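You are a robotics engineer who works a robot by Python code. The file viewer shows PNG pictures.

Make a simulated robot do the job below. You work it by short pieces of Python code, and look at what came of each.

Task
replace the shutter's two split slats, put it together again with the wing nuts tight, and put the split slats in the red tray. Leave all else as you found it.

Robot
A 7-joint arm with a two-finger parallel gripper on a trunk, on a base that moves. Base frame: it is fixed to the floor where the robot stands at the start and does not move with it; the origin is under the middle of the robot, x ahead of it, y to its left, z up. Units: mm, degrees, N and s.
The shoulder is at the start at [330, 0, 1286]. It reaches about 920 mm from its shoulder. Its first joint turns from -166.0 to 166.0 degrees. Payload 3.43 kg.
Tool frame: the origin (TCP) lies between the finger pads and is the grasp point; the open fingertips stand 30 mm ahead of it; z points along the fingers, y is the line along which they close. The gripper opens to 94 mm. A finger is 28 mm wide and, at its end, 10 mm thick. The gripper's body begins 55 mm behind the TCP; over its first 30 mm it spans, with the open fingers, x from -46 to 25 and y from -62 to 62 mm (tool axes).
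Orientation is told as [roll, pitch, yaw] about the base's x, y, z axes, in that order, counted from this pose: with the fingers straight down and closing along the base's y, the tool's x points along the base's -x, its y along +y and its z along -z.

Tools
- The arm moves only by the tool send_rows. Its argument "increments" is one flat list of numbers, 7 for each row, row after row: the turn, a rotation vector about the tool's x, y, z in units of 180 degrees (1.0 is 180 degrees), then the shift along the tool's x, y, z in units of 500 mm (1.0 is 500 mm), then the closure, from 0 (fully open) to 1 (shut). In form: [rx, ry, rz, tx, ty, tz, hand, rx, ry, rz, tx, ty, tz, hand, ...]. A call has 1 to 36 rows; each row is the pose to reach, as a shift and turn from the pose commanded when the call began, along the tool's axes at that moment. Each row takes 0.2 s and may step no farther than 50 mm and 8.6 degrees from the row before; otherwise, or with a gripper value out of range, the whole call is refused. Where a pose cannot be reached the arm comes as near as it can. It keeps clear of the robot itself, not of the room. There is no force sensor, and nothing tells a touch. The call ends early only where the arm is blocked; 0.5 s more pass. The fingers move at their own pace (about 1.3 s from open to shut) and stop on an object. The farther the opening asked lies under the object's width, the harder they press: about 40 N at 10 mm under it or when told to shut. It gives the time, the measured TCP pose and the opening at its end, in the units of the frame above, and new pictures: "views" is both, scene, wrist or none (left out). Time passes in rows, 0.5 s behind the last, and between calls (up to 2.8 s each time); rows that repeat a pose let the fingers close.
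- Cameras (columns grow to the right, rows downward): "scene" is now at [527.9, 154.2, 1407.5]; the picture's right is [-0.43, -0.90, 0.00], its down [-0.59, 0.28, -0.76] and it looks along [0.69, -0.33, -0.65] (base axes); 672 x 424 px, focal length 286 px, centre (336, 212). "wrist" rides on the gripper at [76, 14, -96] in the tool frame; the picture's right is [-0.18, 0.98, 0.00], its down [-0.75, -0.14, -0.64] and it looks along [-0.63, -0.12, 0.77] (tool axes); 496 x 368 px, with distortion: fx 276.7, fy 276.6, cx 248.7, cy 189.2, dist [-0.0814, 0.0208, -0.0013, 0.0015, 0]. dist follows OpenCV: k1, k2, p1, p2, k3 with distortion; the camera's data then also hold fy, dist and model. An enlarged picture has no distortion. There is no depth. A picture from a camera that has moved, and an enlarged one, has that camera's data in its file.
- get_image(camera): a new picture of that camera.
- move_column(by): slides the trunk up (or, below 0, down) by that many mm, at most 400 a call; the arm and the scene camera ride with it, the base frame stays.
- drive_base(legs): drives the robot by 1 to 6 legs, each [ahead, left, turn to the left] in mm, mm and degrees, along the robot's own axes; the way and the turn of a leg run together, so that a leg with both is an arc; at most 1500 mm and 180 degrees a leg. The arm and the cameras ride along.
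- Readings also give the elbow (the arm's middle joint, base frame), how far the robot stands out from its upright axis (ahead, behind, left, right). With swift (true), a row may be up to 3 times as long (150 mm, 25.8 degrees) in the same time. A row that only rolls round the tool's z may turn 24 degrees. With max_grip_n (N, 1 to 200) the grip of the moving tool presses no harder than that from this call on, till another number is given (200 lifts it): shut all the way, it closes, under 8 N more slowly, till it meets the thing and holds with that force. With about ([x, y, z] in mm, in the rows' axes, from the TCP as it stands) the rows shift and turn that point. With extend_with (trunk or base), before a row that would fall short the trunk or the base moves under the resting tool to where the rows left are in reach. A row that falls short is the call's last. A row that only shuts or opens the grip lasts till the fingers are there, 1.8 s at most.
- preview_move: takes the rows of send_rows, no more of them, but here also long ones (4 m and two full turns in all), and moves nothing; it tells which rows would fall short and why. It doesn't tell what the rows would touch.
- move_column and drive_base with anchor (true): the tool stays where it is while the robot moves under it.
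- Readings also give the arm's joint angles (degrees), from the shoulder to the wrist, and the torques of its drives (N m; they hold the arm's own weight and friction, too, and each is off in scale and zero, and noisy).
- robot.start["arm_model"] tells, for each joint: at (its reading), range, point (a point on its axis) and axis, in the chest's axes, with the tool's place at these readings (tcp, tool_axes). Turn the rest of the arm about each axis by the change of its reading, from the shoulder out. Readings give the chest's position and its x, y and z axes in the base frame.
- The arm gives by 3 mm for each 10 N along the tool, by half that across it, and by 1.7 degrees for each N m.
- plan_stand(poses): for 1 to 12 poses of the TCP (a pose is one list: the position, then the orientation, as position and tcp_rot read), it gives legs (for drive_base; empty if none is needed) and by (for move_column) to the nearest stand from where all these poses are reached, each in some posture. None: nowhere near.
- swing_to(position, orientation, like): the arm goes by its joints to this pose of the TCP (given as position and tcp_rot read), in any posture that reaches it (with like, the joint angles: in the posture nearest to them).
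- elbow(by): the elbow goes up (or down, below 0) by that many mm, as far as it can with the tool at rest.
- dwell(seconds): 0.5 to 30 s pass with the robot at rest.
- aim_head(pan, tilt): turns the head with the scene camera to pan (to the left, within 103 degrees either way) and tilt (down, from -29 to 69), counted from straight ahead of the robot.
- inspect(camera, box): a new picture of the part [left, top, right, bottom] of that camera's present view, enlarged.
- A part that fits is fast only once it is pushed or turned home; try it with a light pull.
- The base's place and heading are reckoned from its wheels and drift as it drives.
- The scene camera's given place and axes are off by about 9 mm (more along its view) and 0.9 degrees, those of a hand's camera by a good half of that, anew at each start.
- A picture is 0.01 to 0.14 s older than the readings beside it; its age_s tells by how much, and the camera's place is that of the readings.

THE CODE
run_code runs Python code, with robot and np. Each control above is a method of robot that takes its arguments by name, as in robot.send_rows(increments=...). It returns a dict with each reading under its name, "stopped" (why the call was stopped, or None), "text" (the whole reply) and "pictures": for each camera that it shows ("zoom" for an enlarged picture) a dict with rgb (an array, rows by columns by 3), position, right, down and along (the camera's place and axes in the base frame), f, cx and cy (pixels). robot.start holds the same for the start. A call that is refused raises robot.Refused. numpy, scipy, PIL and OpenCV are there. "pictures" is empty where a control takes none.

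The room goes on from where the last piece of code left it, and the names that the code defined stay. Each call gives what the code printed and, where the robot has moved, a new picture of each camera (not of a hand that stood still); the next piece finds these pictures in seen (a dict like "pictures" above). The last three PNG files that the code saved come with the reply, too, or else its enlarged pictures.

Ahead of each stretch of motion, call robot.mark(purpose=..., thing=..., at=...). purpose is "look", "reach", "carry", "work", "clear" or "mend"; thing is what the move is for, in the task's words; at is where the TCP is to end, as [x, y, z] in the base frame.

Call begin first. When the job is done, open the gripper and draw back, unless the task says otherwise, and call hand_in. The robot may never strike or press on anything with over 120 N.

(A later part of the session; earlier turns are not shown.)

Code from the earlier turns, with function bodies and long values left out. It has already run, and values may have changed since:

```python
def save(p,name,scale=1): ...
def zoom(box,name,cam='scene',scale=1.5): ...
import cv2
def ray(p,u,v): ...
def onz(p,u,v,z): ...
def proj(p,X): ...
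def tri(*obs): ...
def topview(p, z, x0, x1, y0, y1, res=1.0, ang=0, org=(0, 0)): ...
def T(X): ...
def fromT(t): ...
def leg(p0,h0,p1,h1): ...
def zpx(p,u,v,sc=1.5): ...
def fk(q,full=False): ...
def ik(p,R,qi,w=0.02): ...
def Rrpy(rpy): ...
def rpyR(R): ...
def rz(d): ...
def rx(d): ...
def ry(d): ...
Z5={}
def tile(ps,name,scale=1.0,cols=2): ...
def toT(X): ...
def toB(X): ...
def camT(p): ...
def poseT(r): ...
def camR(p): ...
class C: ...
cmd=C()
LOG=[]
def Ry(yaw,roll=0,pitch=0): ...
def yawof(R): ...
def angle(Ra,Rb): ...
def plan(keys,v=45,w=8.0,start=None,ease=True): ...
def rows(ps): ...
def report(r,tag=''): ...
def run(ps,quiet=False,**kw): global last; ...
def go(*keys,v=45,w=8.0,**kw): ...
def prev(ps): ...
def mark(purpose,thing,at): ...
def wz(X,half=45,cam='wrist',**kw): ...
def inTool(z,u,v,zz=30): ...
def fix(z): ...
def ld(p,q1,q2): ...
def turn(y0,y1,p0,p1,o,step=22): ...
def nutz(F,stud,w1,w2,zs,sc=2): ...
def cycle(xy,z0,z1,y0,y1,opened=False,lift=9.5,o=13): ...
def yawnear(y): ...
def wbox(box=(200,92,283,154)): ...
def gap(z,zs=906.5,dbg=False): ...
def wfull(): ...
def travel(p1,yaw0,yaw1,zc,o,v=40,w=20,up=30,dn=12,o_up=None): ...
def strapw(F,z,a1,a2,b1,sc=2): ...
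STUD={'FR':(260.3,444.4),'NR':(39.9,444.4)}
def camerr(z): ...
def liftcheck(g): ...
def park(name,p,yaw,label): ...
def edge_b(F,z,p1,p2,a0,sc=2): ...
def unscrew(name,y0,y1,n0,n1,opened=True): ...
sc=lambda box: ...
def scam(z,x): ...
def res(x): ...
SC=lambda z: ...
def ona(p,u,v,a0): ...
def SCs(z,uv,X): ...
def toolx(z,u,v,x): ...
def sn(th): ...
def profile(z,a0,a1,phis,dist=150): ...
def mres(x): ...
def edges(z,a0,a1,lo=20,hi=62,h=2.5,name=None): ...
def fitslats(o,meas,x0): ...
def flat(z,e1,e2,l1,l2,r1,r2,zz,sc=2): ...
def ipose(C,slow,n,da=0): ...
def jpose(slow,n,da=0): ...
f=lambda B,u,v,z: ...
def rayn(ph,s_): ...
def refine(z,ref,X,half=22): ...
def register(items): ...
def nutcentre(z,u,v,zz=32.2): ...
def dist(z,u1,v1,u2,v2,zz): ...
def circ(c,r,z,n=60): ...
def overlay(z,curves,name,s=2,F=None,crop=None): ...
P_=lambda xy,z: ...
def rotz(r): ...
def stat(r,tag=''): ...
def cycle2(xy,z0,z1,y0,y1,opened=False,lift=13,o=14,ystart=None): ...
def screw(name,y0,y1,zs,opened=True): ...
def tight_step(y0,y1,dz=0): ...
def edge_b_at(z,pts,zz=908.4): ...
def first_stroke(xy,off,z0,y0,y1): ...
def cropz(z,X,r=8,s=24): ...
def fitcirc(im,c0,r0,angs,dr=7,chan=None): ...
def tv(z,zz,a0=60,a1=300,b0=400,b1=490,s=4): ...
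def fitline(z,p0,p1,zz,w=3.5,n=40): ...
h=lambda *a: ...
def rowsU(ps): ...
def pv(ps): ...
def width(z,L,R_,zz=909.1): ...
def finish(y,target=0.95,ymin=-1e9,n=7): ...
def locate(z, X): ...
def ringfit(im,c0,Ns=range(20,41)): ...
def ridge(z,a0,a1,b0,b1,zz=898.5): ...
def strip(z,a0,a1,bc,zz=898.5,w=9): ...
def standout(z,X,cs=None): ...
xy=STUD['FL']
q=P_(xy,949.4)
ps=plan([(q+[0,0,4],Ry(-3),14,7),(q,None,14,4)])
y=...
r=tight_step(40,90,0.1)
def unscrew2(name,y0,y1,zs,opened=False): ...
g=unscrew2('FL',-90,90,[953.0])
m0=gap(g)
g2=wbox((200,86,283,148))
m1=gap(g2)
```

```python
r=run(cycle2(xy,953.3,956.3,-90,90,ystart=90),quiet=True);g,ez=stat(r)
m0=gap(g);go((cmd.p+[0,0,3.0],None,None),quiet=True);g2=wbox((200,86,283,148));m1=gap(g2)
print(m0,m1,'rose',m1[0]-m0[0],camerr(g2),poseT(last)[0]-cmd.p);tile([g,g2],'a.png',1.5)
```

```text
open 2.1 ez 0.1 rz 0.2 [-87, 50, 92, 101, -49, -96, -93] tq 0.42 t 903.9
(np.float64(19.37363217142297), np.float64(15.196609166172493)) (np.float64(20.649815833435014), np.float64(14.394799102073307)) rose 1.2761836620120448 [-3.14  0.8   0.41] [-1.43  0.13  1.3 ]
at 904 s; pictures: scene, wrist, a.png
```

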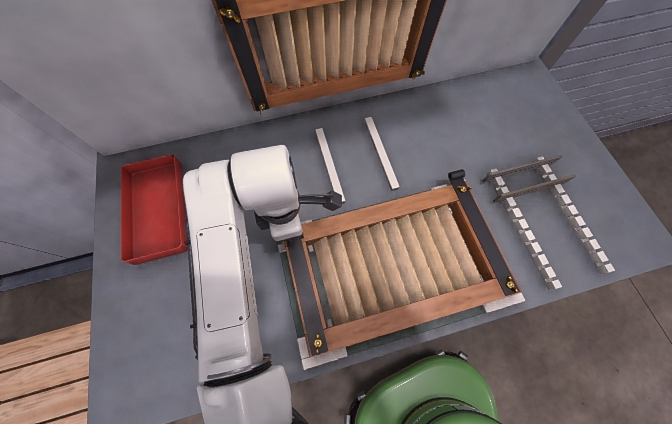

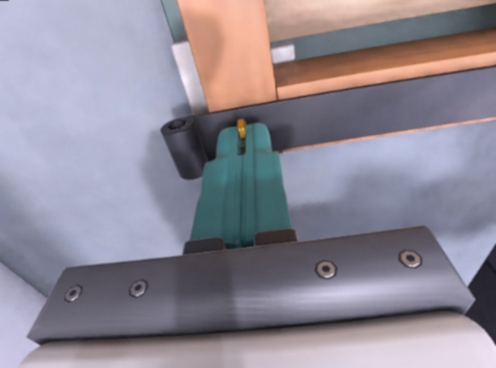

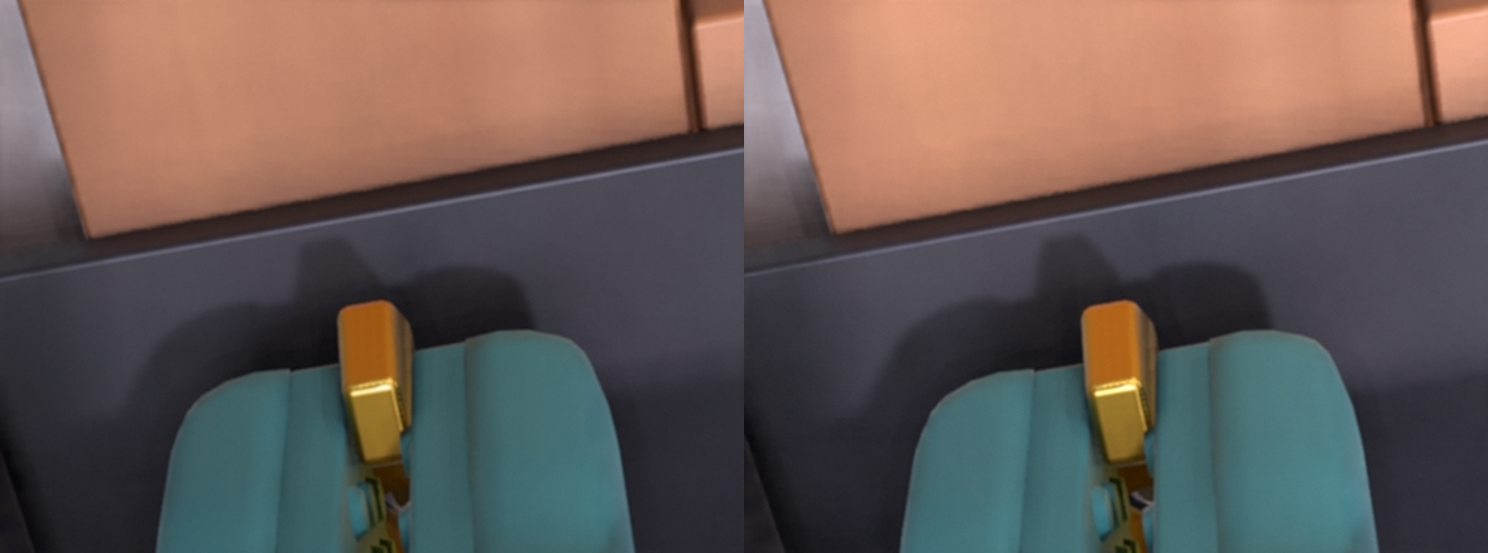

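```python
q=np.array([262.2,838.7,0])
go((q+[0,0,956],None,0,2),(q+[0,0,953.0],None,0,2))
gb=wbox((200,86,283,148));print(gap(gb),camerr(gb))
ps=[(q+[0,0,952.6],Ry(90),0)]+turn(90,-90,q+[0,0,952.6],np.array([262.1,837.6,952.2]),0,step=20)
r=run(ps,swift=True);g,ez=stat(r)
r=run([(cmd.p.copy(),cmd.R,14)],quiet=True)
Q23=wz((262.1,838,920),half=42);tile([gb,Q23],'a.png',1.6)
F=fix(Q23);im=cropz(Q23,(262.1,837.5,920.5)).astype(float);im=np.clip((im/np.percentile(im[100:300,100:300],99))**0.7*255,0,255).astype(np.uint8);tile([im],'b.png',1.5,cols=1)
```

```text
t 905.6 cmd [262.2 838.7 953. ] err [-2.74  1.48 -0.2 ] rot [0.3 0.2 0. ] open 2.2 q [-87, 49, 92, 100, -49, -95, -93] chz 1397.5 
(np.float64(18.67015209251406), np.float64(16.3664429181714)) [-2.19  0.18 -0.31]
 t 908.4 cmd [262.1 837.6 952.2] err [-2.95  0.68  1.1 ] rot [-0.  -0.3 -0. ] open 2.1 q [-78, 76, 115, 98, -71, -68, 72] chz 1396.6 
 open 2.1 ez 0.9 rz -0.0 [-78, 76, 115, 98, -71, -68, 72] tq 0.45 t 908.4
at 909 s; pictures: scene, wrist, a.png, b.png
```

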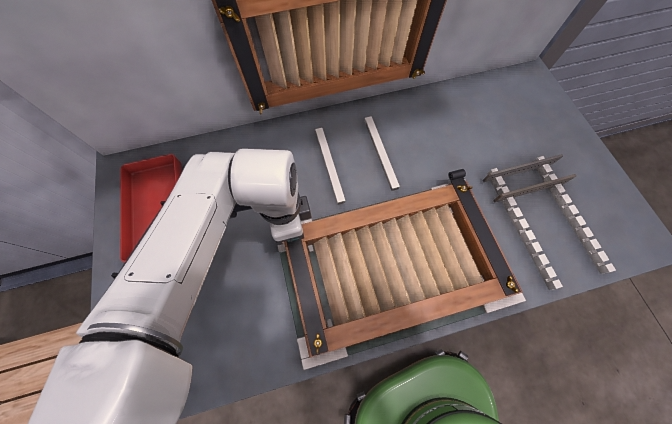

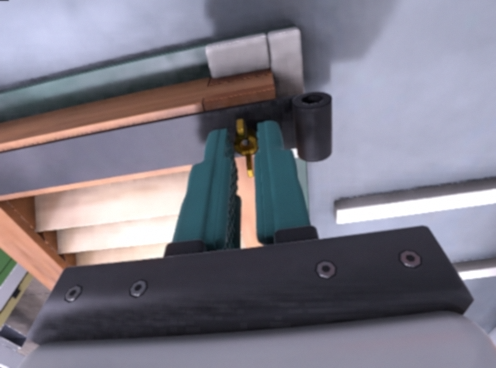

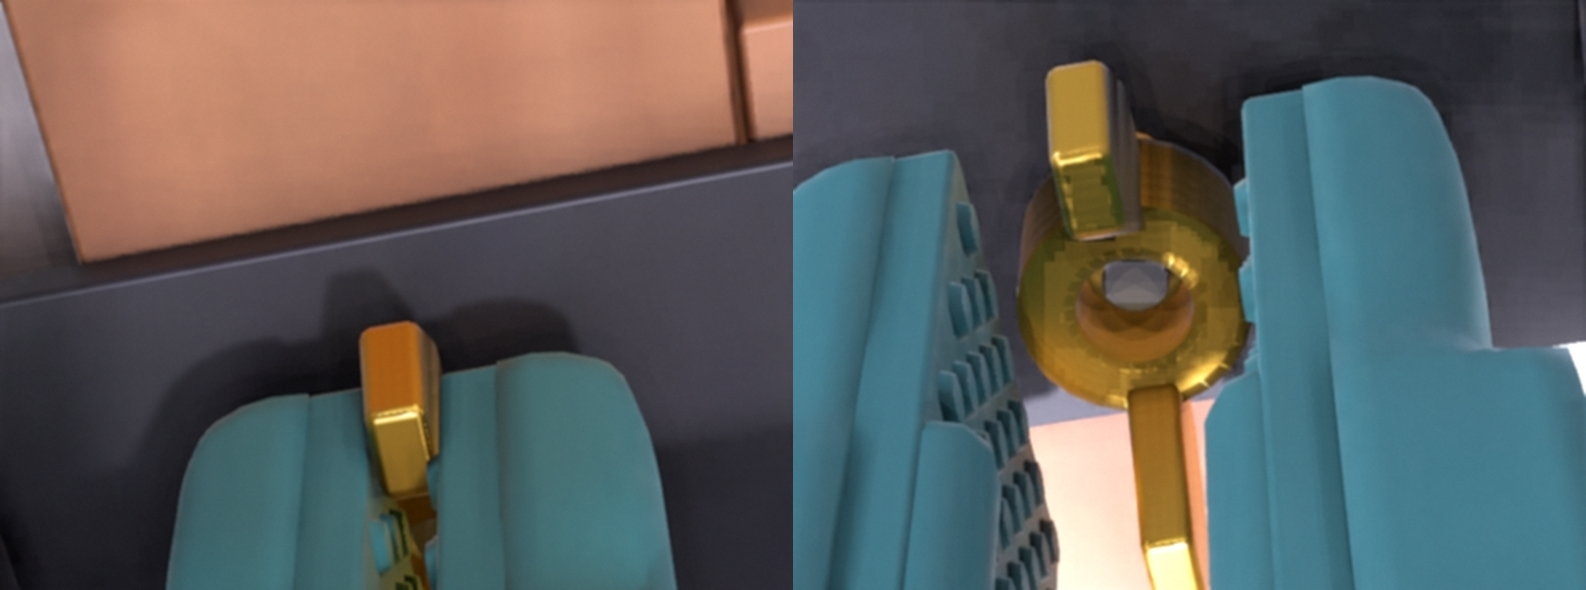

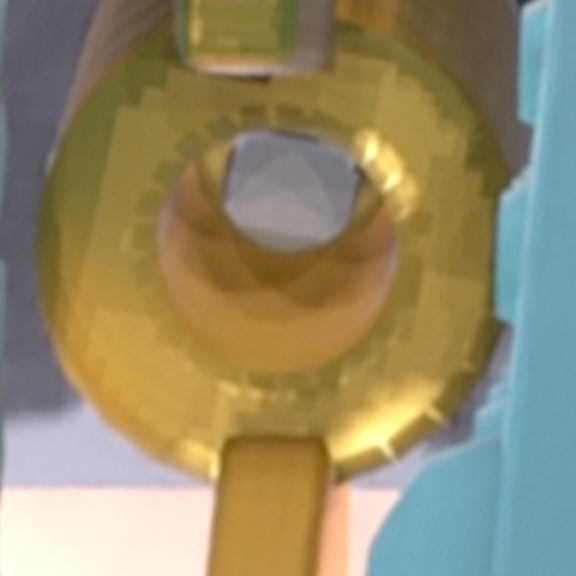

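```python
STUD['FL']=(262.1,838.3);xy=STUD['FL']
g=screw('FL',90,-90,[max(949.2,952.3-0.5*k) for k in range(8)])
assert last['opening']<2.6 and abs(rotz(last))<1.0
r=run(cycle2(xy,949.2,949.0,90,-60,ystart=-90),quiet=True);g,ez=stat(r)
y=-60
for y1 in (-84,-96,-108,-120,-134):
    if last['opening']>2.9 or last['joint torques'][6]>1.15: break
    r=tight_step(y,y1,-0.03);y=y1
g,ez=stat(last);save(g,'a.png',1.5)
```

```text
952.3 open 2.1 ez -0.5 rz 0.3 [-77, 76, 115, 98, -72, -68, 72] tq 0.34 t 914.8
951.8 open 2.1 ez 0.2 rz 0.3 [-76, 77, 117, 97, -72, -66, 71] tq 0.39 t 921.0
951.3 open 2.1 ez 0.4 rz 0.3 [-76, 78, 117, 97, -73, -66, 71] tq 0.45 t 927.2
950.8 open 2.1 ez 0.1 rz 0.4 [-76, 78, 118, 97, -73, -64, 70] tq 0.36 t 933.4
950.3 open 2.1 ez 0.4 rz -0.1 [-75, 80, 119, 97, -74, -63, 70] tq 0.26 t 939.6
949.8 open 2.1 ez 0.4 rz 0.2 [-75, 80, 120, 97, -75, -62, 70] tq 0.4 t 946.0
949.3 open 2.1 ez 1.3 rz 0.0 [-74, 81, 121, 97, -76, -61, 70] tq 0.4 t 952.6
949.2 open 2.1 ez 1.0 rz 0.2 [-73, 82, 122, 97, -77, -60, 69] tq 0.47 t 958.7
 open 2.1 ez -0.5 rz 0.0 [-74, 81, 120, 97, -76, -62, 40] tq 0.45 t 965.2
yaw -84 open 2.1 rz 0.4 tq 0.4 t 966.1
yaw -96 open 2.2 rz 0.1 tq 0.52 t 967.0
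yaw -108 open 2.2 rz 0.3 tq 0.56 t 967.8
yaw -120 open 2.2 rz 0.8 tq 0.7 t 968.5
yaw -134 open 2.2 rz 1.2 tq 0.61 t 969.2
 open 2.2 ez -0.2 rz 1.2 [-72, 83, 123, 97, -77, -59, 112] tq 0.61 t 969.2
at 969 s; pictures: scene, wrist, a.png
```

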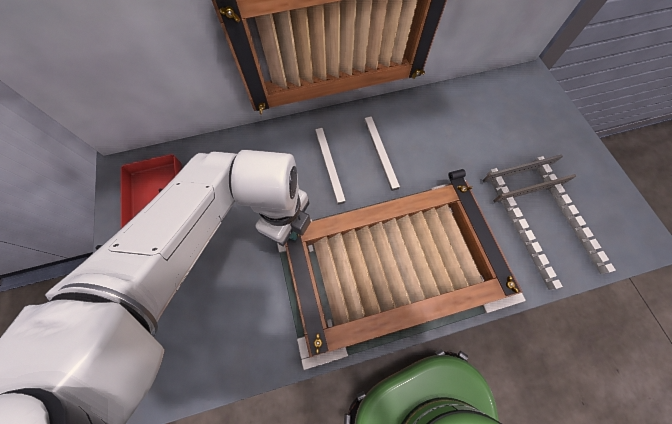

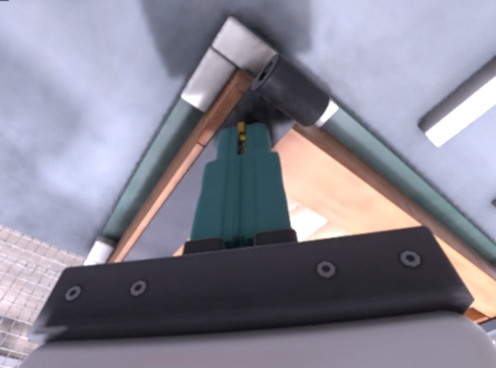

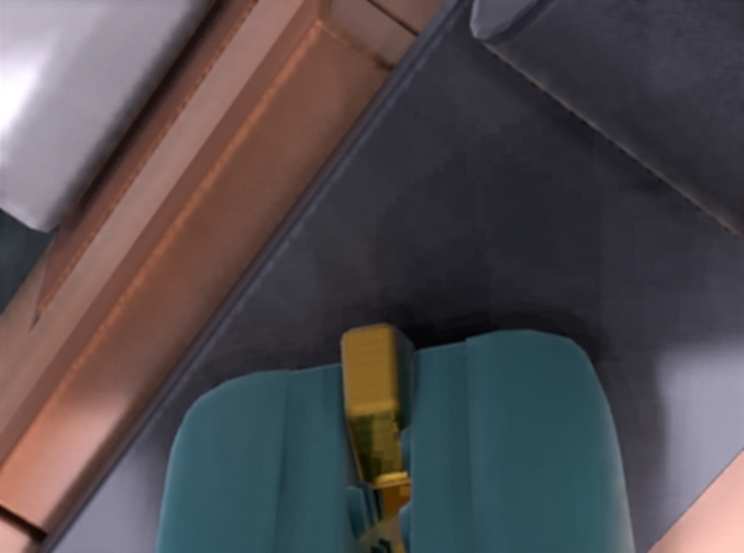

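```python
r=tight_step(-134,-55,0.2)
run([(cmd.p.copy(),cmd.R,14)],quiet=True)
t=np.array([41.6,838.2,964.]);mark('mend','near-left wing nut',[41.6,838.2,949.4])
ps=travel(t,-55,-17,972,14,v=40,w=8.4)
assert pv(ps)
run(ps,swift=True)
Y8=wz((41.6,838.2,917),half=36);save(Y8,'a.png',2);print(camerr(Y8))
```

```text
yaw -55 open 2.1 rz 0.3 tq 0.34 t 970.5
11 every row is in reach
 t 974.8 cmd [ 41.6 838.2 964. ] err [-1.11 -0.04  2.8 ] rot [0.4 0.3 0.2] open 14.1 q [-112, 82, 127, 125, -60, -66, 4] chz 1398.3 
[-1.    0.49  1.76]
at 975 s; pictures: scene, wrist, a.png
```

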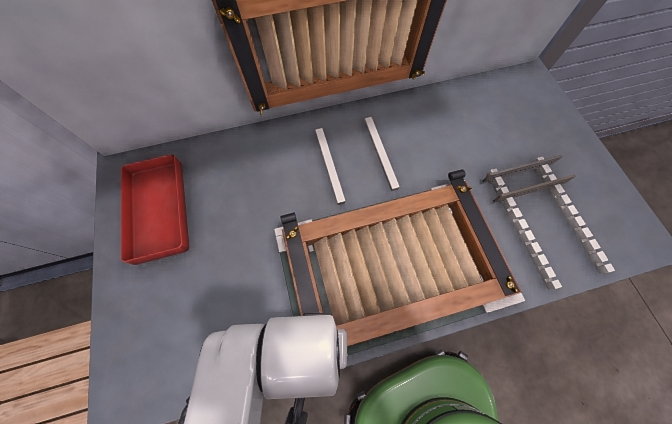

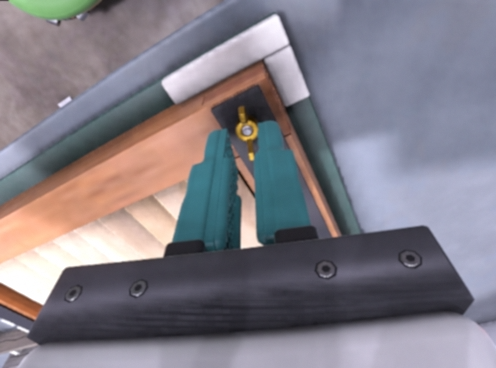

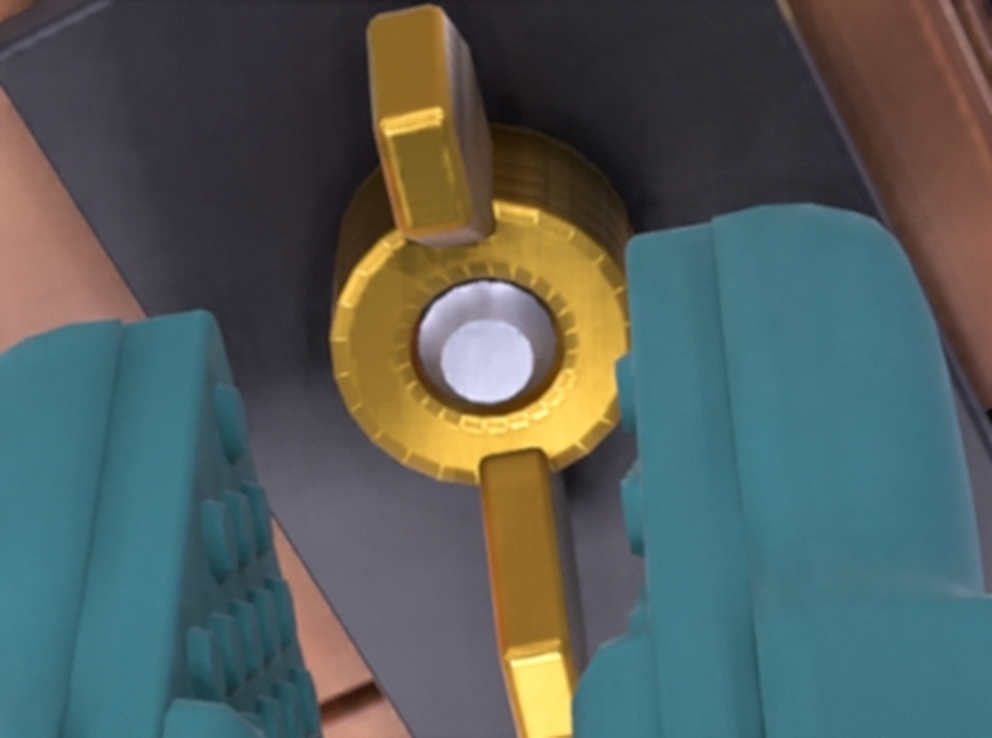

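```python
F=fix(Y8);s_=onz(F,487/2,362/2,916.4);w1=onz(F,412/2,122/2,923.4);w2=onz(F,535/2,652/2,923.4);yw=np.degrees(np.arctan2(*(w2-w1)[[1,0]]));print(s_,yw,standout(Y8,(s_[0],s_[1],914.3))[0])
assert abs(yw+17)<5 and np.linalg.norm(s_[:2]-[41.6,838.2])<2.5
STUD['NL']=(s_[0],s_[1]);xy=STUD['NL'];q=P_(xy,947.8)
ps=plan([(q+[0,0,4],Ry(yw),14,7),(q,None,14,4)]);ps.append((q,Ry(yw),0))
r=run(ps,quiet=True);g,ez=stat(r)
assert 1.2<r['opening']<3.3
r=tight_step(yw,yw+10)
assert r['opening']<4.5
r=tight_step(yw+10,130,0.4)
run([(cmd.p.copy(),cmd.R,14)],quiet=True)
t=np.array([39.6,443.8,964.]);mark('mend','near-right wing nut',[39.6,443.8,950.6])
ps=travel(t,130,0,974,14,v=42,w=11)
assert pv(ps)
run(ps,swift=True)
Y9=wz((39.6,443.8,917),half=36);save(Y9,'a.png',2);print(camerr(Y9))
```

```text
[ 41.53 838.34 916.4 ] -16.2314726229545 r 48.5 score 0.09 dx -3.5 dy 14.2 tn 0.520 s 1.14
 open 2.4 ez 1.0 rz 0.1 [-112, 80, 129, 123, -58, -65, 4] tq 0.44 t 976.9
yaw -6.231472622954499 open 3.8 rz -2.0 tq -0.88 t 977.7
yaw 130 open 2.3 rz 0.4 tq 0.32 t 979.7
17 would fall short: row 10 (row 10: joint 4 at its end (1 is at the shoulder); short by 33.0 mm and 10.0 degrees; another posture of the arm reaches the last pose; with extend_with the robot looks for a place from which the rows are in reach)
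Traceback (most recent call last):
  File "code211", line 13, in <module>
    assert pv(ps)
           ~~^^^^
AssertionError
at 980 s; pictures: scene, wrist, 1028_zoom.png
```

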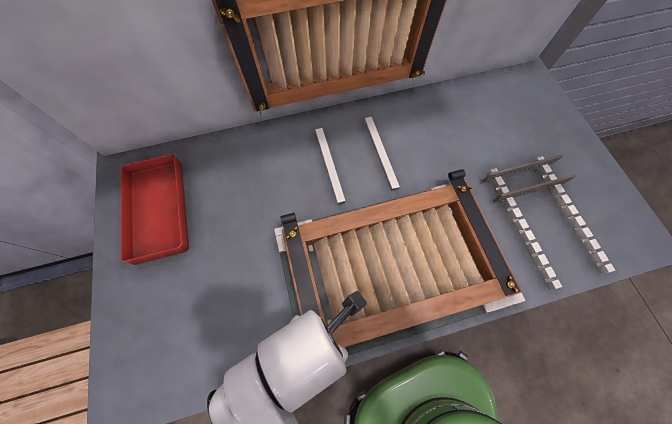

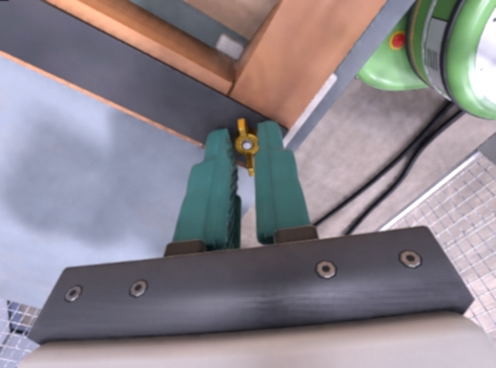

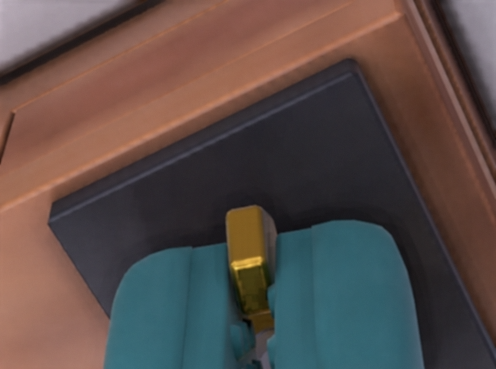

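```python
def travel2(p1,yaw0,yaw1,zc,o,bow,**kw):
    ps=travel(p1,yaw0,yaw1,zc,o,**kw);p0=cmd.p.copy();d=(np.array(p1)-p0)[:2];out=[]
    for p,R,oo in ps:
        k=np.clip((p-p0)[:2]@d/(d@d),0,1);out.append((p+np.r_[bow,0]*np.sin(np.pi*k),R,oo))
    return out
ps=travel2(t,130,-180.3,974,14,(85,0),v=40,w=21)
assert pv(ps)
run(ps,swift=True)
Y9=wz((39.6,443.8,917),half=36);save(Y9,'a.png',2);print(camerr(Y9))
```

```text
20 every row is in reach
 t 984.8 cmd [ 39.6 443.8 964. ] err [-0.07 -0.88  1.1 ] rot [ 0.2 -0.1  0. ] open 14.2 q [-5, 72, 128, 134, -50, -78, 50] chz 1397.4 
[0.01 0.34 0.05]
at 985 s; pictures: scene, wrist, a.png
```

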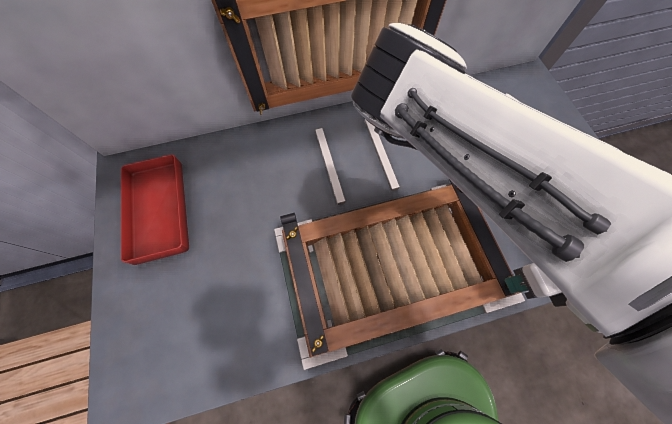

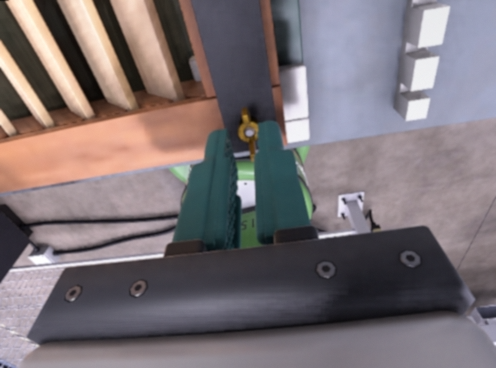

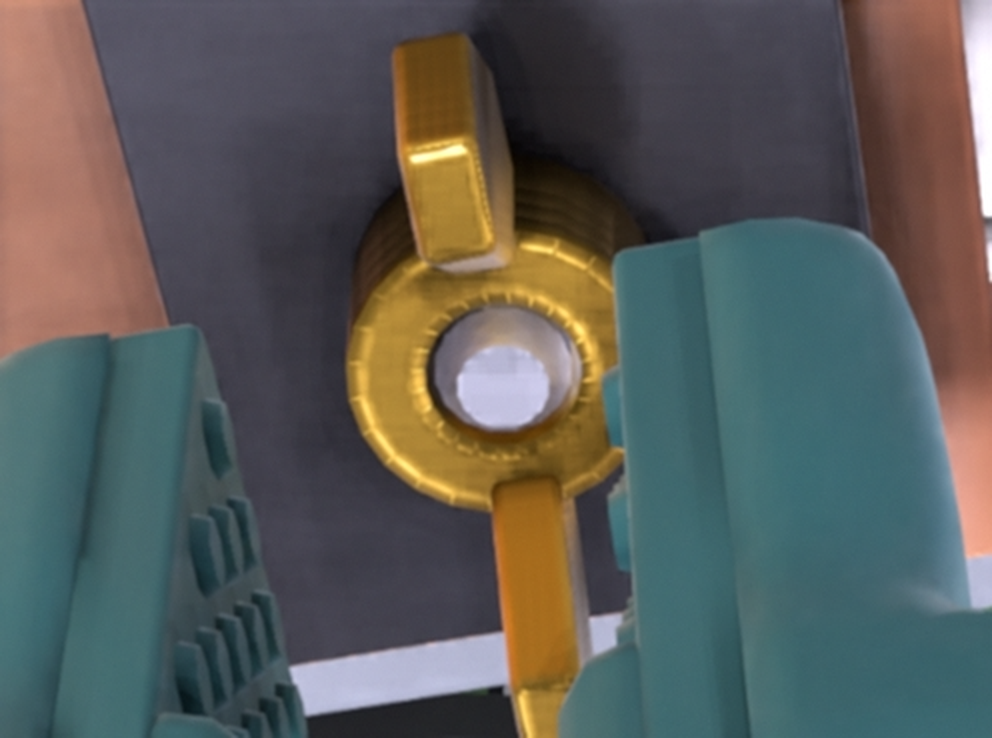

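```python
F=fix(Y9);s_=onz(F,503/2,388/2,918.1);w1=onz(F,437/2,152/2,925.1);w2=onz(F,552/2,690/2,925.1);yw=np.degrees(np.arctan2(*(w1-w2)[[1,0]]))-180;print(s_,yw,standout(Y9,(s_[0],s_[1],916))[0])
assert abs(yw+180)<5 and np.linalg.norm(s_[:2]-[39.6,443.8])<2.5
STUD['NR']=(s_[0],s_[1]);xy=STUD['NR'];q=P_(xy,950.2)
ps=plan([(q+[0,0,4],Ry(yw),14,7),(q,None,14,4)]);ps.append((q,Ry(yw),0))
r=run(ps,quiet=True);g,ez=stat(r)
assert 1.2<r['opening']<3.3
r=tight_step(yw,yw+7)
assert r['opening']<4.5
r=tight_step(yw+7,60,0.65)
r=tight_step(60,-155,-0.6);y=-155
for y1 in (-170,-178,-186,-196,-210):
    if last['opening']>2.9 or last['joint torques'][6]>1.0: break
    r=tight_step(y,y1,-0.03);y=y1
g,ez=stat(last);save(g,'a.png',1.5)
```

```text
[ 39.83 442.4  918.1 ] -180.15329739071083 r 48.8 score 0.08 dx 4.0 dy 12.2 tn 0.526 s 0.97
 open 2.3 ez -0.2 rz -0.1 [-5, 71, 130, 132, -49, -76, 50] tq 0.46 t 986.6
yaw -173.15329739071083 open 2.4 rz -0.0 tq 0.22 t 987.4
yaw 60 open 2.4 rz 0.2 tq 0.34 t 990.4
yaw -155 open 2.4 rz 0.1 tq 0.43 t 993.1
yaw -170 open 2.4 rz 0.1 tq 0.44 t 994.1
yaw -178 open 2.4 rz 0.4 tq 0.31 t 994.8
yaw -186 open 3.1 rz 2.3 tq 1.5 t 995.6
 open 3.1 ez -0.9 rz 2.3 [17, 88, 140, 131, -51, -58, 31] tq 1.5 t 995.6
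at 996 s; pictures: scene, wrist, a.png
```

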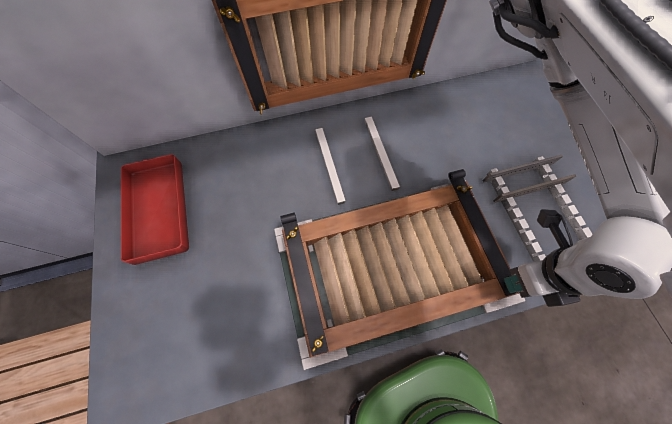

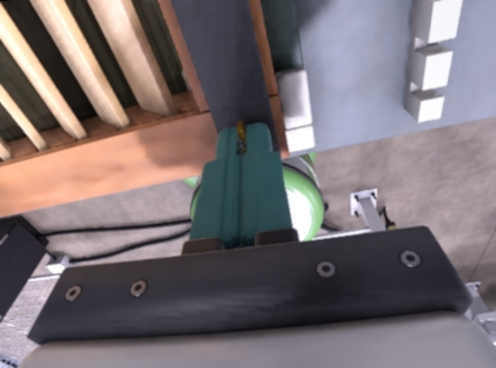

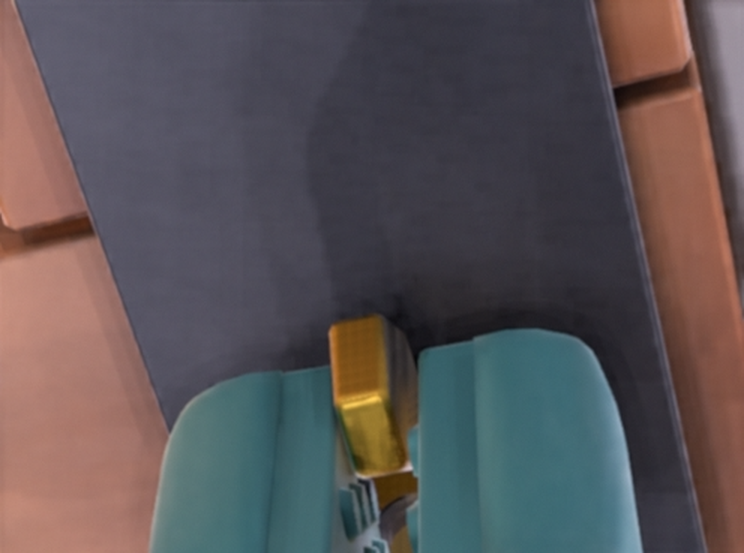

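```python
print(list(Z5.keys()))
Zn=sc((260,150,540,380))
def topv(z,zz,a0=-10,a1=320,b0=400,b1=890,s=2.0,F=None):
    A_,B_=np.meshgrid(np.arange(a1,a0,-1/s),np.arange(b1,b0,-1/s),indexing='ij')
    uv=np.array(proj(F,np.c_[A_.ravel(),B_.ravel(),np.full(A_.size,zz)])).reshape(*A_.shape,2).astype(np.float32)
    return cv2.remap(z['rgb'],uv[...,0],uv[...,1],cv2.INTER_CUBIC)
k0=list(Z5.keys());tile([Z5[k] for k in k0[:4]],'a.png',1.2)
L_a=sc((265,200,335,260));L_b=sc((285,310,355,370));tile([L_a,L_b],'b.png',1.2)
```

```text
['FL', 'NL', 'FR', 'NR', 'mid', 'comb', 'slats', 'bars', 'tray', 'wFR', 'wsl', 'wcomb', 'wfinL', 'wfinR', 'wbars']
at 996 s; pictures: a.png, b.png
```

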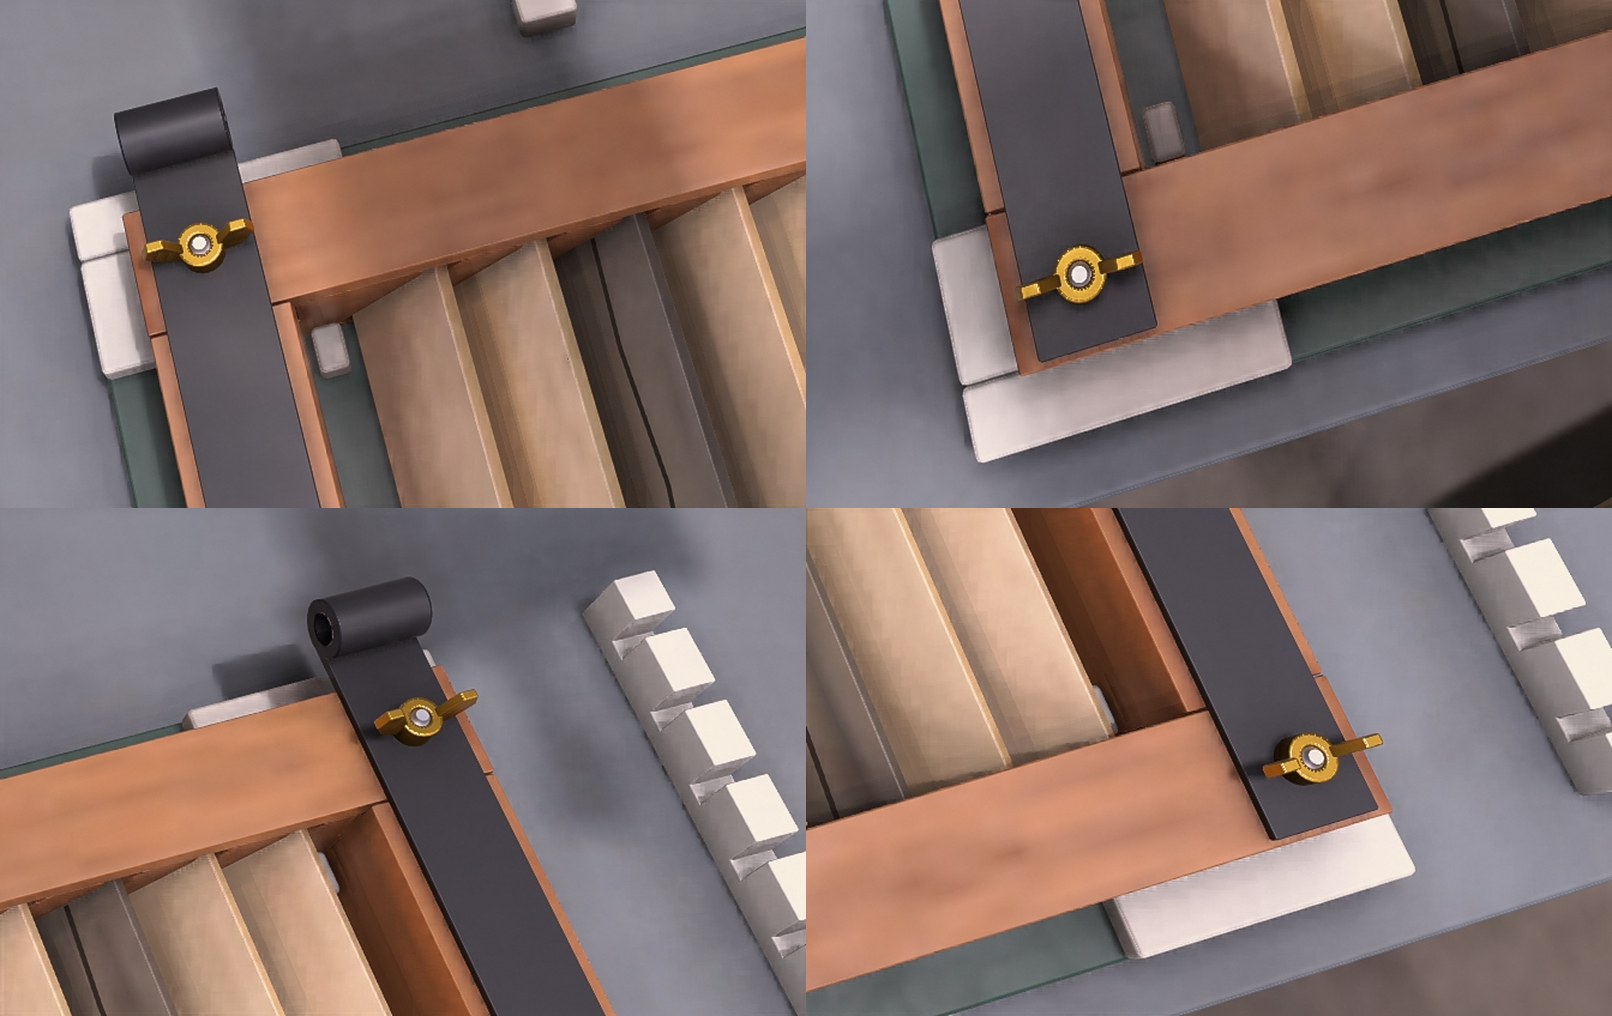

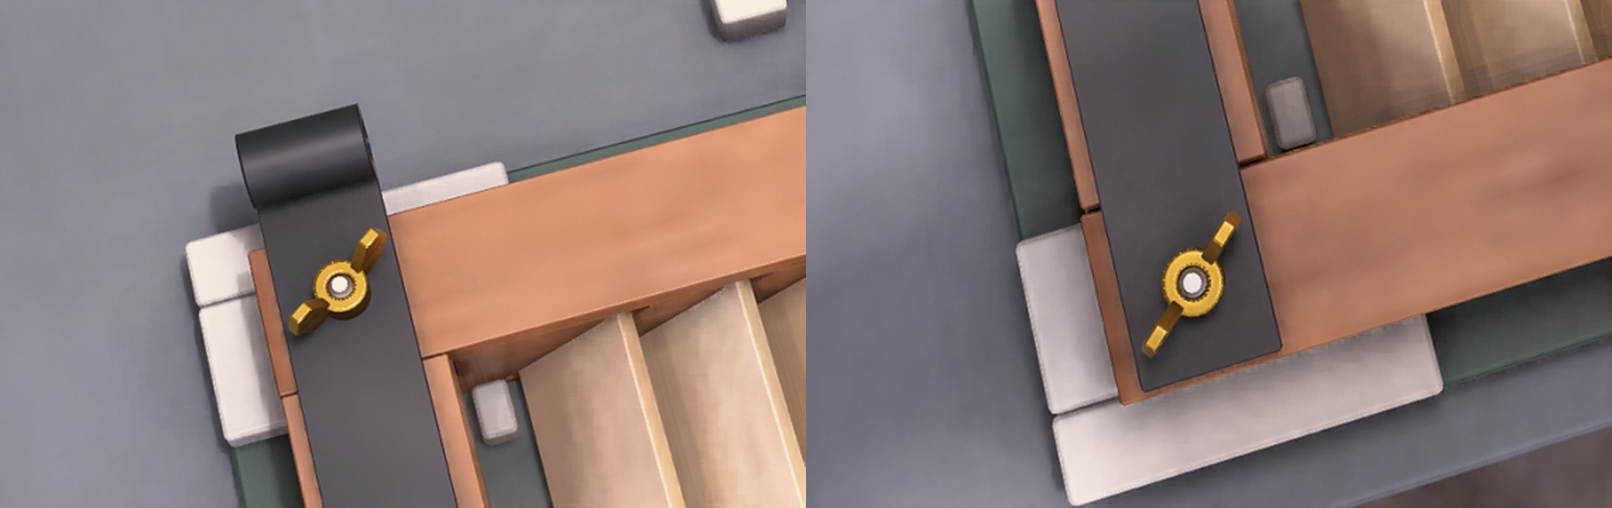

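```python
mark('clear','near-right wing nut',P_(xy,974))
run([(cmd.p.copy(),cmd.R,15)],quiet=True)
Y10=wz((39.8,442.4,917),half=36)
xy=STUD['NL'];t=P_(xy,962);mark('reach','near-left wing nut',P_(xy,947.8))
ps=travel2(t,-186,130,974,14,(85,0),v=40,w=21)
assert pv(ps)
run(ps,swift=True)
Y11=wz((xy[0],xy[1],917),half=36);tile([Y10,Y11],'a.png',1.6);print(camerr(Y11))
```

```text
21 every row is in reach
 t 1000.9 cmd [ 41.53 838.34 962.  ] err [-2.37  0.21  1.8 ] rot [ 0.12 -0.29  0.1 ] open 14.2 q [-122, 72, 121, 125, -56, -77, -133] chz 1395.7 
[-1.63 -0.39  0.07]
at 1001 s; pictures: scene, wrist, a.png
```

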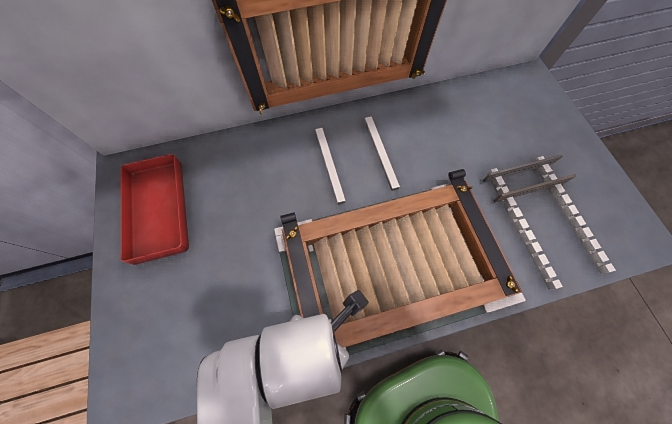

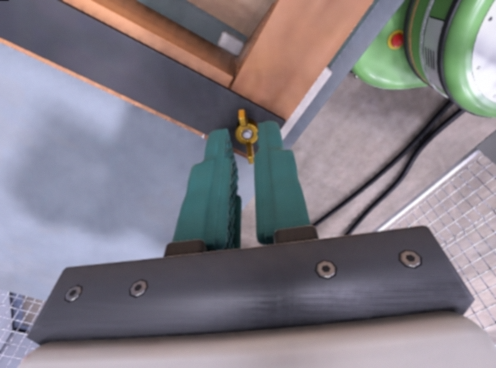

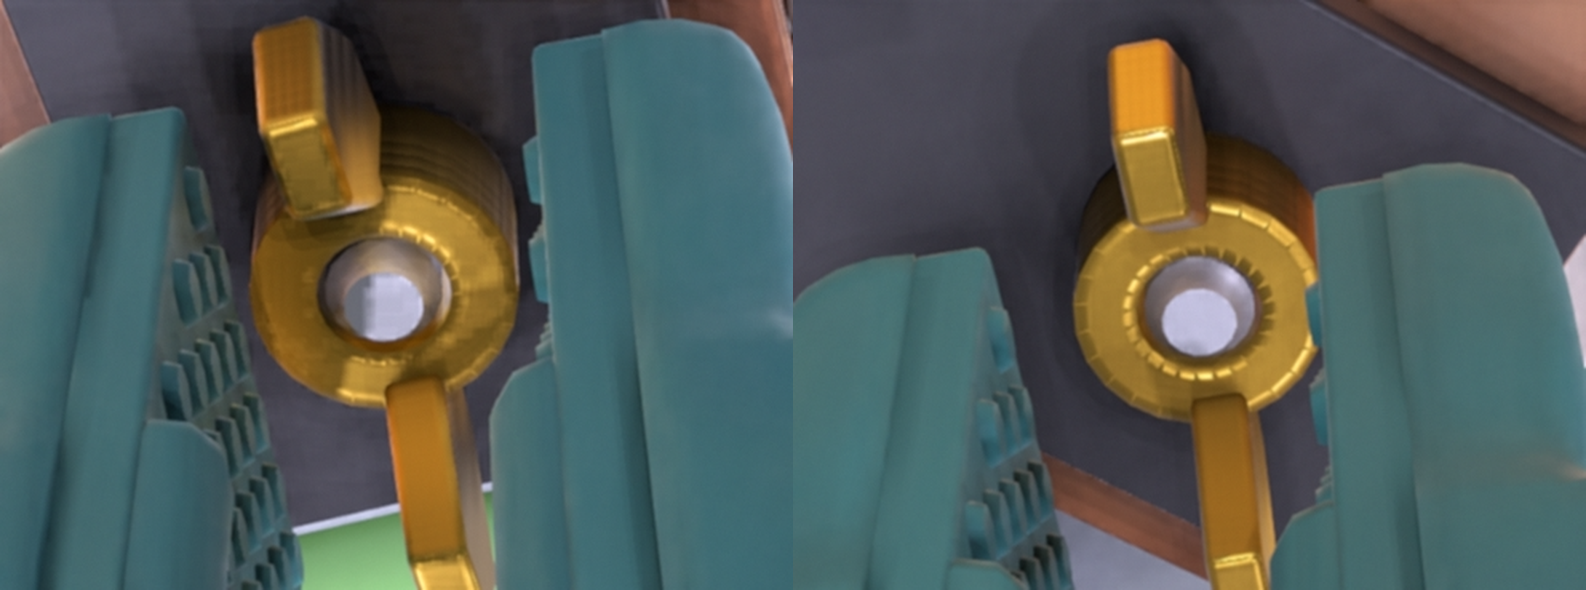

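```python
a=wfull();b=wbox((170,60,330,180));tile([a,b],'v.png',1.4)
print(camerr(b))
```

```text
[-1.63 -0.39  0.07]
at 1001 s; pictures: v.png
```

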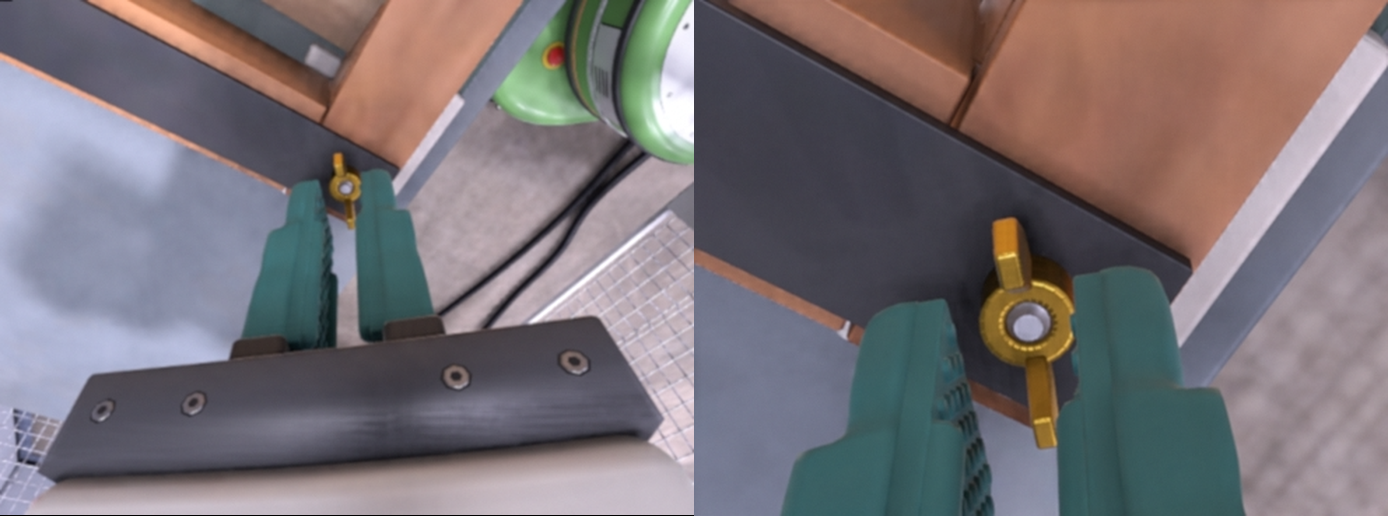

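```python
for zz in (43,45,47): print(zz,inTool(b,(1030-694)/1.4,326/1.4,zz))
print(onz(fix(b),(1030-694)/1.4,326/1.4,917), onz(b,(1030-694)/1.4,326/1.4,917))
for k in range(len(LOG)-30,len(LOG)):
    l=LOG[k];print(k,np.round(l[0],1),l[2],l[3]['opening'],l[3]['tcp_rot'],l[3]['joint torques'][6],l[3]['clock'])
```

```text
43 [ 1.    0.24 43.  ]
45 [-0.08  0.02 45.  ]
47 [-1.16 -0.19 47.  ]
[ 41.45 838.39 917.  ] [ 40.54 838.69 917.  ]
280 [262.1 838.3 951.3] 0 2.1 [-0.1, 0.1, -142.5] 0.39 921.0
281 [262.1 838.3 950.8] 0 2.1 [-0.1, 0.1, -142.5] 0.45 927.2
282 [262.1 838.3 950.3] 0 2.1 [0.1, 0.0, -142.4] 0.36 933.4
283 [262.1 838.3 949.8] 0 2.1 [-0.1, 0.1, -142.9] 0.26 939.6
284 [262.1 838.3 949.3] 0 2.1 [0.0, 0.1, -142.6] 0.4 946.0
285 [262.1 838.3 948.8] 0 2.1 [-0.3, 0.1, -142.8] 0.4 952.6
286 [262.1 838.3 948.7] 0 2.1 [-0.1, 0.1, -142.6] 0.47 958.7
287 [262.1 838.3 949. ] 0 2.1 [-0.1, 0.2, -112.8] 0.45 965.2
288 [262.1 838.3 949. ] 0 2.1 [0.0, 0.3, -136.4] 0.4 966.1
289 [262.1 838.3 948.9] 0 2.2 [-0.3, 0.3, -148.7] 0.52 967.0
290 [262.1 838.3 948.9] 0 2.2 [-0.1, 0.3, -160.5] 0.56 967.8
291 [262.1 838.3 948.9] 0 2.2 [-0.4, 0.3, -172.0] 0.7 968.5
292 [262.1 838.3 948.9] 0 2.2 [-0.4, 0.1, 174.4] 0.61 969.2
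293 [262.1 838.3 949.1] 0 2.1 [0.0, 0.2, -107.5] 0.34 970.5
294 [262.1 838.3 949.1] 14 14.1 [0.0, 0.1, -107.5] 0.38 971.5
295 [ 41.6 838.2 964. ] 14 14.1 [0.3, 0.4, -69.6] 0.42 974.8
296 [ 41.5 838.3 947.8] 0 2.4 [0.4, -0.2, -68.9] 0.44 976.9
297 [ 41.5 838.3 947.8] 0 3.8 [0.4, 0.0, -61.0] -0.88 977.7
298 [ 41.5 838.3 948.2] 0 2.3 [-0.1, -0.2, 77.6] 0.32 979.7
299 [ 41.5 838.3 948.2] 14 14.2 [0.0, -0.1, 77.5] 0.44 980.4
300 [ 39.6 443.8 964. ] 14 14.2 [-0.2, 0.1, 126.9] 0.27 984.8
301 [ 39.8 442.4 950.2] 0 2.3 [-0.1, 0.0, 126.9] 0.46 986.6
302 [ 39.8 442.4 950.2] 0 2.4 [-0.2, 0.0, 134.0] 0.22 987.4
303 [ 39.8 442.4 950.8] 0 2.4 [0.2, 0.0, 7.4] 0.34 990.4
304 [ 39.8 442.4 950.2] 0 2.4 [-0.3, 0.0, 152.3] 0.43 993.1
305 [ 39.8 442.4 950.2] 0 2.4 [-0.3, 0.0, 137.3] 0.44 994.1
306 [ 39.8 442.4 950.2] 0 2.4 [-0.2, 0.1, 129.6] 0.31 994.8
307 [ 39.8 442.4 950.2] 0 3.1 [-0.4, 0.0, 123.5] 1.5 995.6
308 [ 39.8 442.4 950.2] 15 15.2 [-0.4, -0.1, 121.9] 0.28 996.3
309 [ 41.5 838.3 962. ] 14 14.2 [-0.3, 0.1, 77.3] 0.41 1000.9
at 1001 s; pictures: none, as the robot has not moved
```

```python
xy=cmd.p[:2].copy()
mark('reach','near-left wing nut',P_(xy,948.3))
ps=[(P_(xy,954),Ry(130),14),(P_(xy,948.3),Ry(130),12),(P_(xy,948.3),Ry(130),0)]
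r=run(ps,quiet=True);print(r['opening'],r['joint torques'][6])
if 1.5<r['opening']<3.2:
    mark('work','near-left wing nut',P_(xy,948.0))
    r=tight_step(130,68,-0.3)
    g,ez=stat(r);save(g,'v.png',1.6)
```

```text
2.5 0.4
yaw 68 open 2.3 rz 0.4 tq 0.51 t 1003.5
 open 2.3 ez 2.1 rz 0.4 [-110, 83, 131, 123, -59, -61, -83] tq 0.51 t 1003.5
at 1003 s; pictures: scene, wrist, v.png
```

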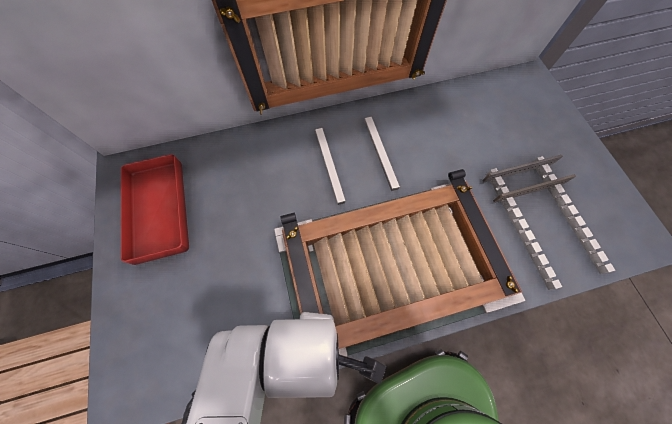

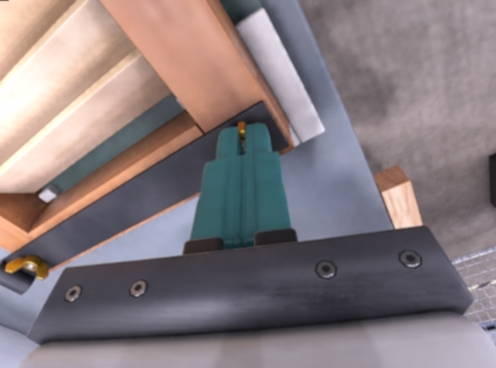

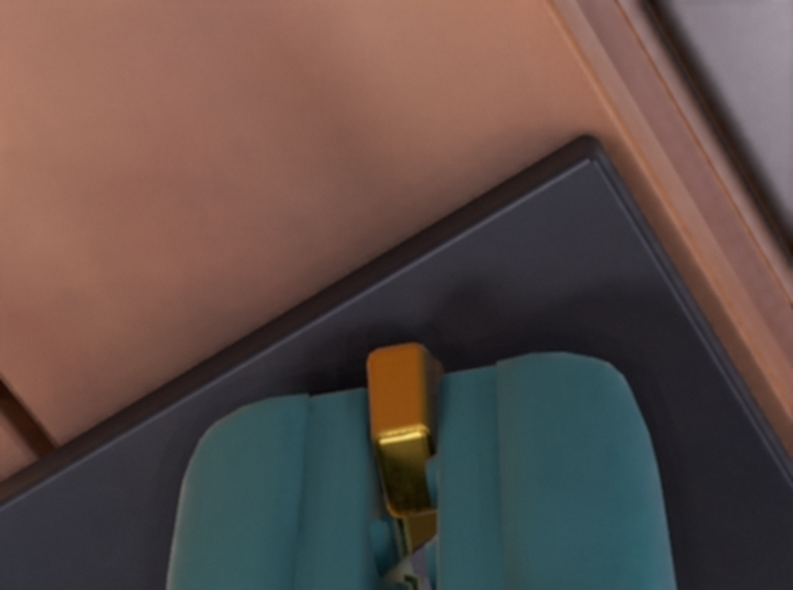

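```python
y=68
for y1 in (48,35,25):
    r=tight_step(y,y1,-0.05);y=y1
    if r['joint torques'][6]>0.98 or r['opening']>3.0: break
print(y)
```

```text
yaw 48 open 2.3 rz 0.8 tq 0.89 t 1004.2
yaw 35 open 2.5 rz 1.1 tq 0.88 t 1005.0
yaw 25 open 2.5 rz 1.5 tq 1.14 t 1005.9
25
at 1006 s; pictures: scene, wrist
```

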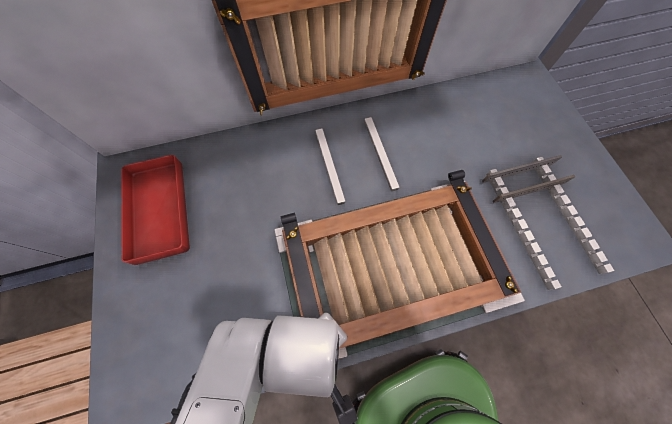

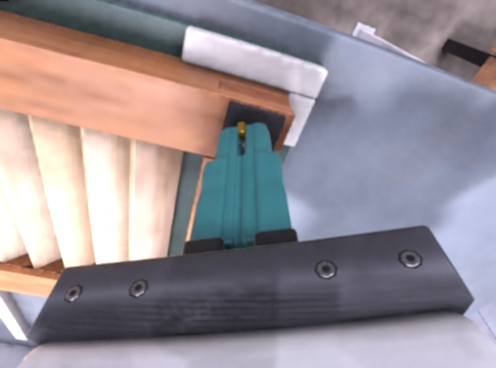

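```python
mark('clear','near-left wing nut',P_(cmd.p[:2],965))
run([(cmd.p.copy(),Ry(26),14)],quiet=True)
mark('reach','far-left wing nut',P_(STUD['FL'],962))
ps=travel(P_(STUD['FL'],962),26,-55,970,14,v=45,w=16)
if pv(ps):
    r=run(ps,quiet=True,swift=True)
    b=wbox((170,60,330,180));save(b,'v.png',1.6);print(camerr(b),b['rgb'].shape)
```

```text
11 every row is in reach
[0.11 1.71 1.05] (369, 496, 3)
at 1009 s; pictures: scene, wrist, v.png
```

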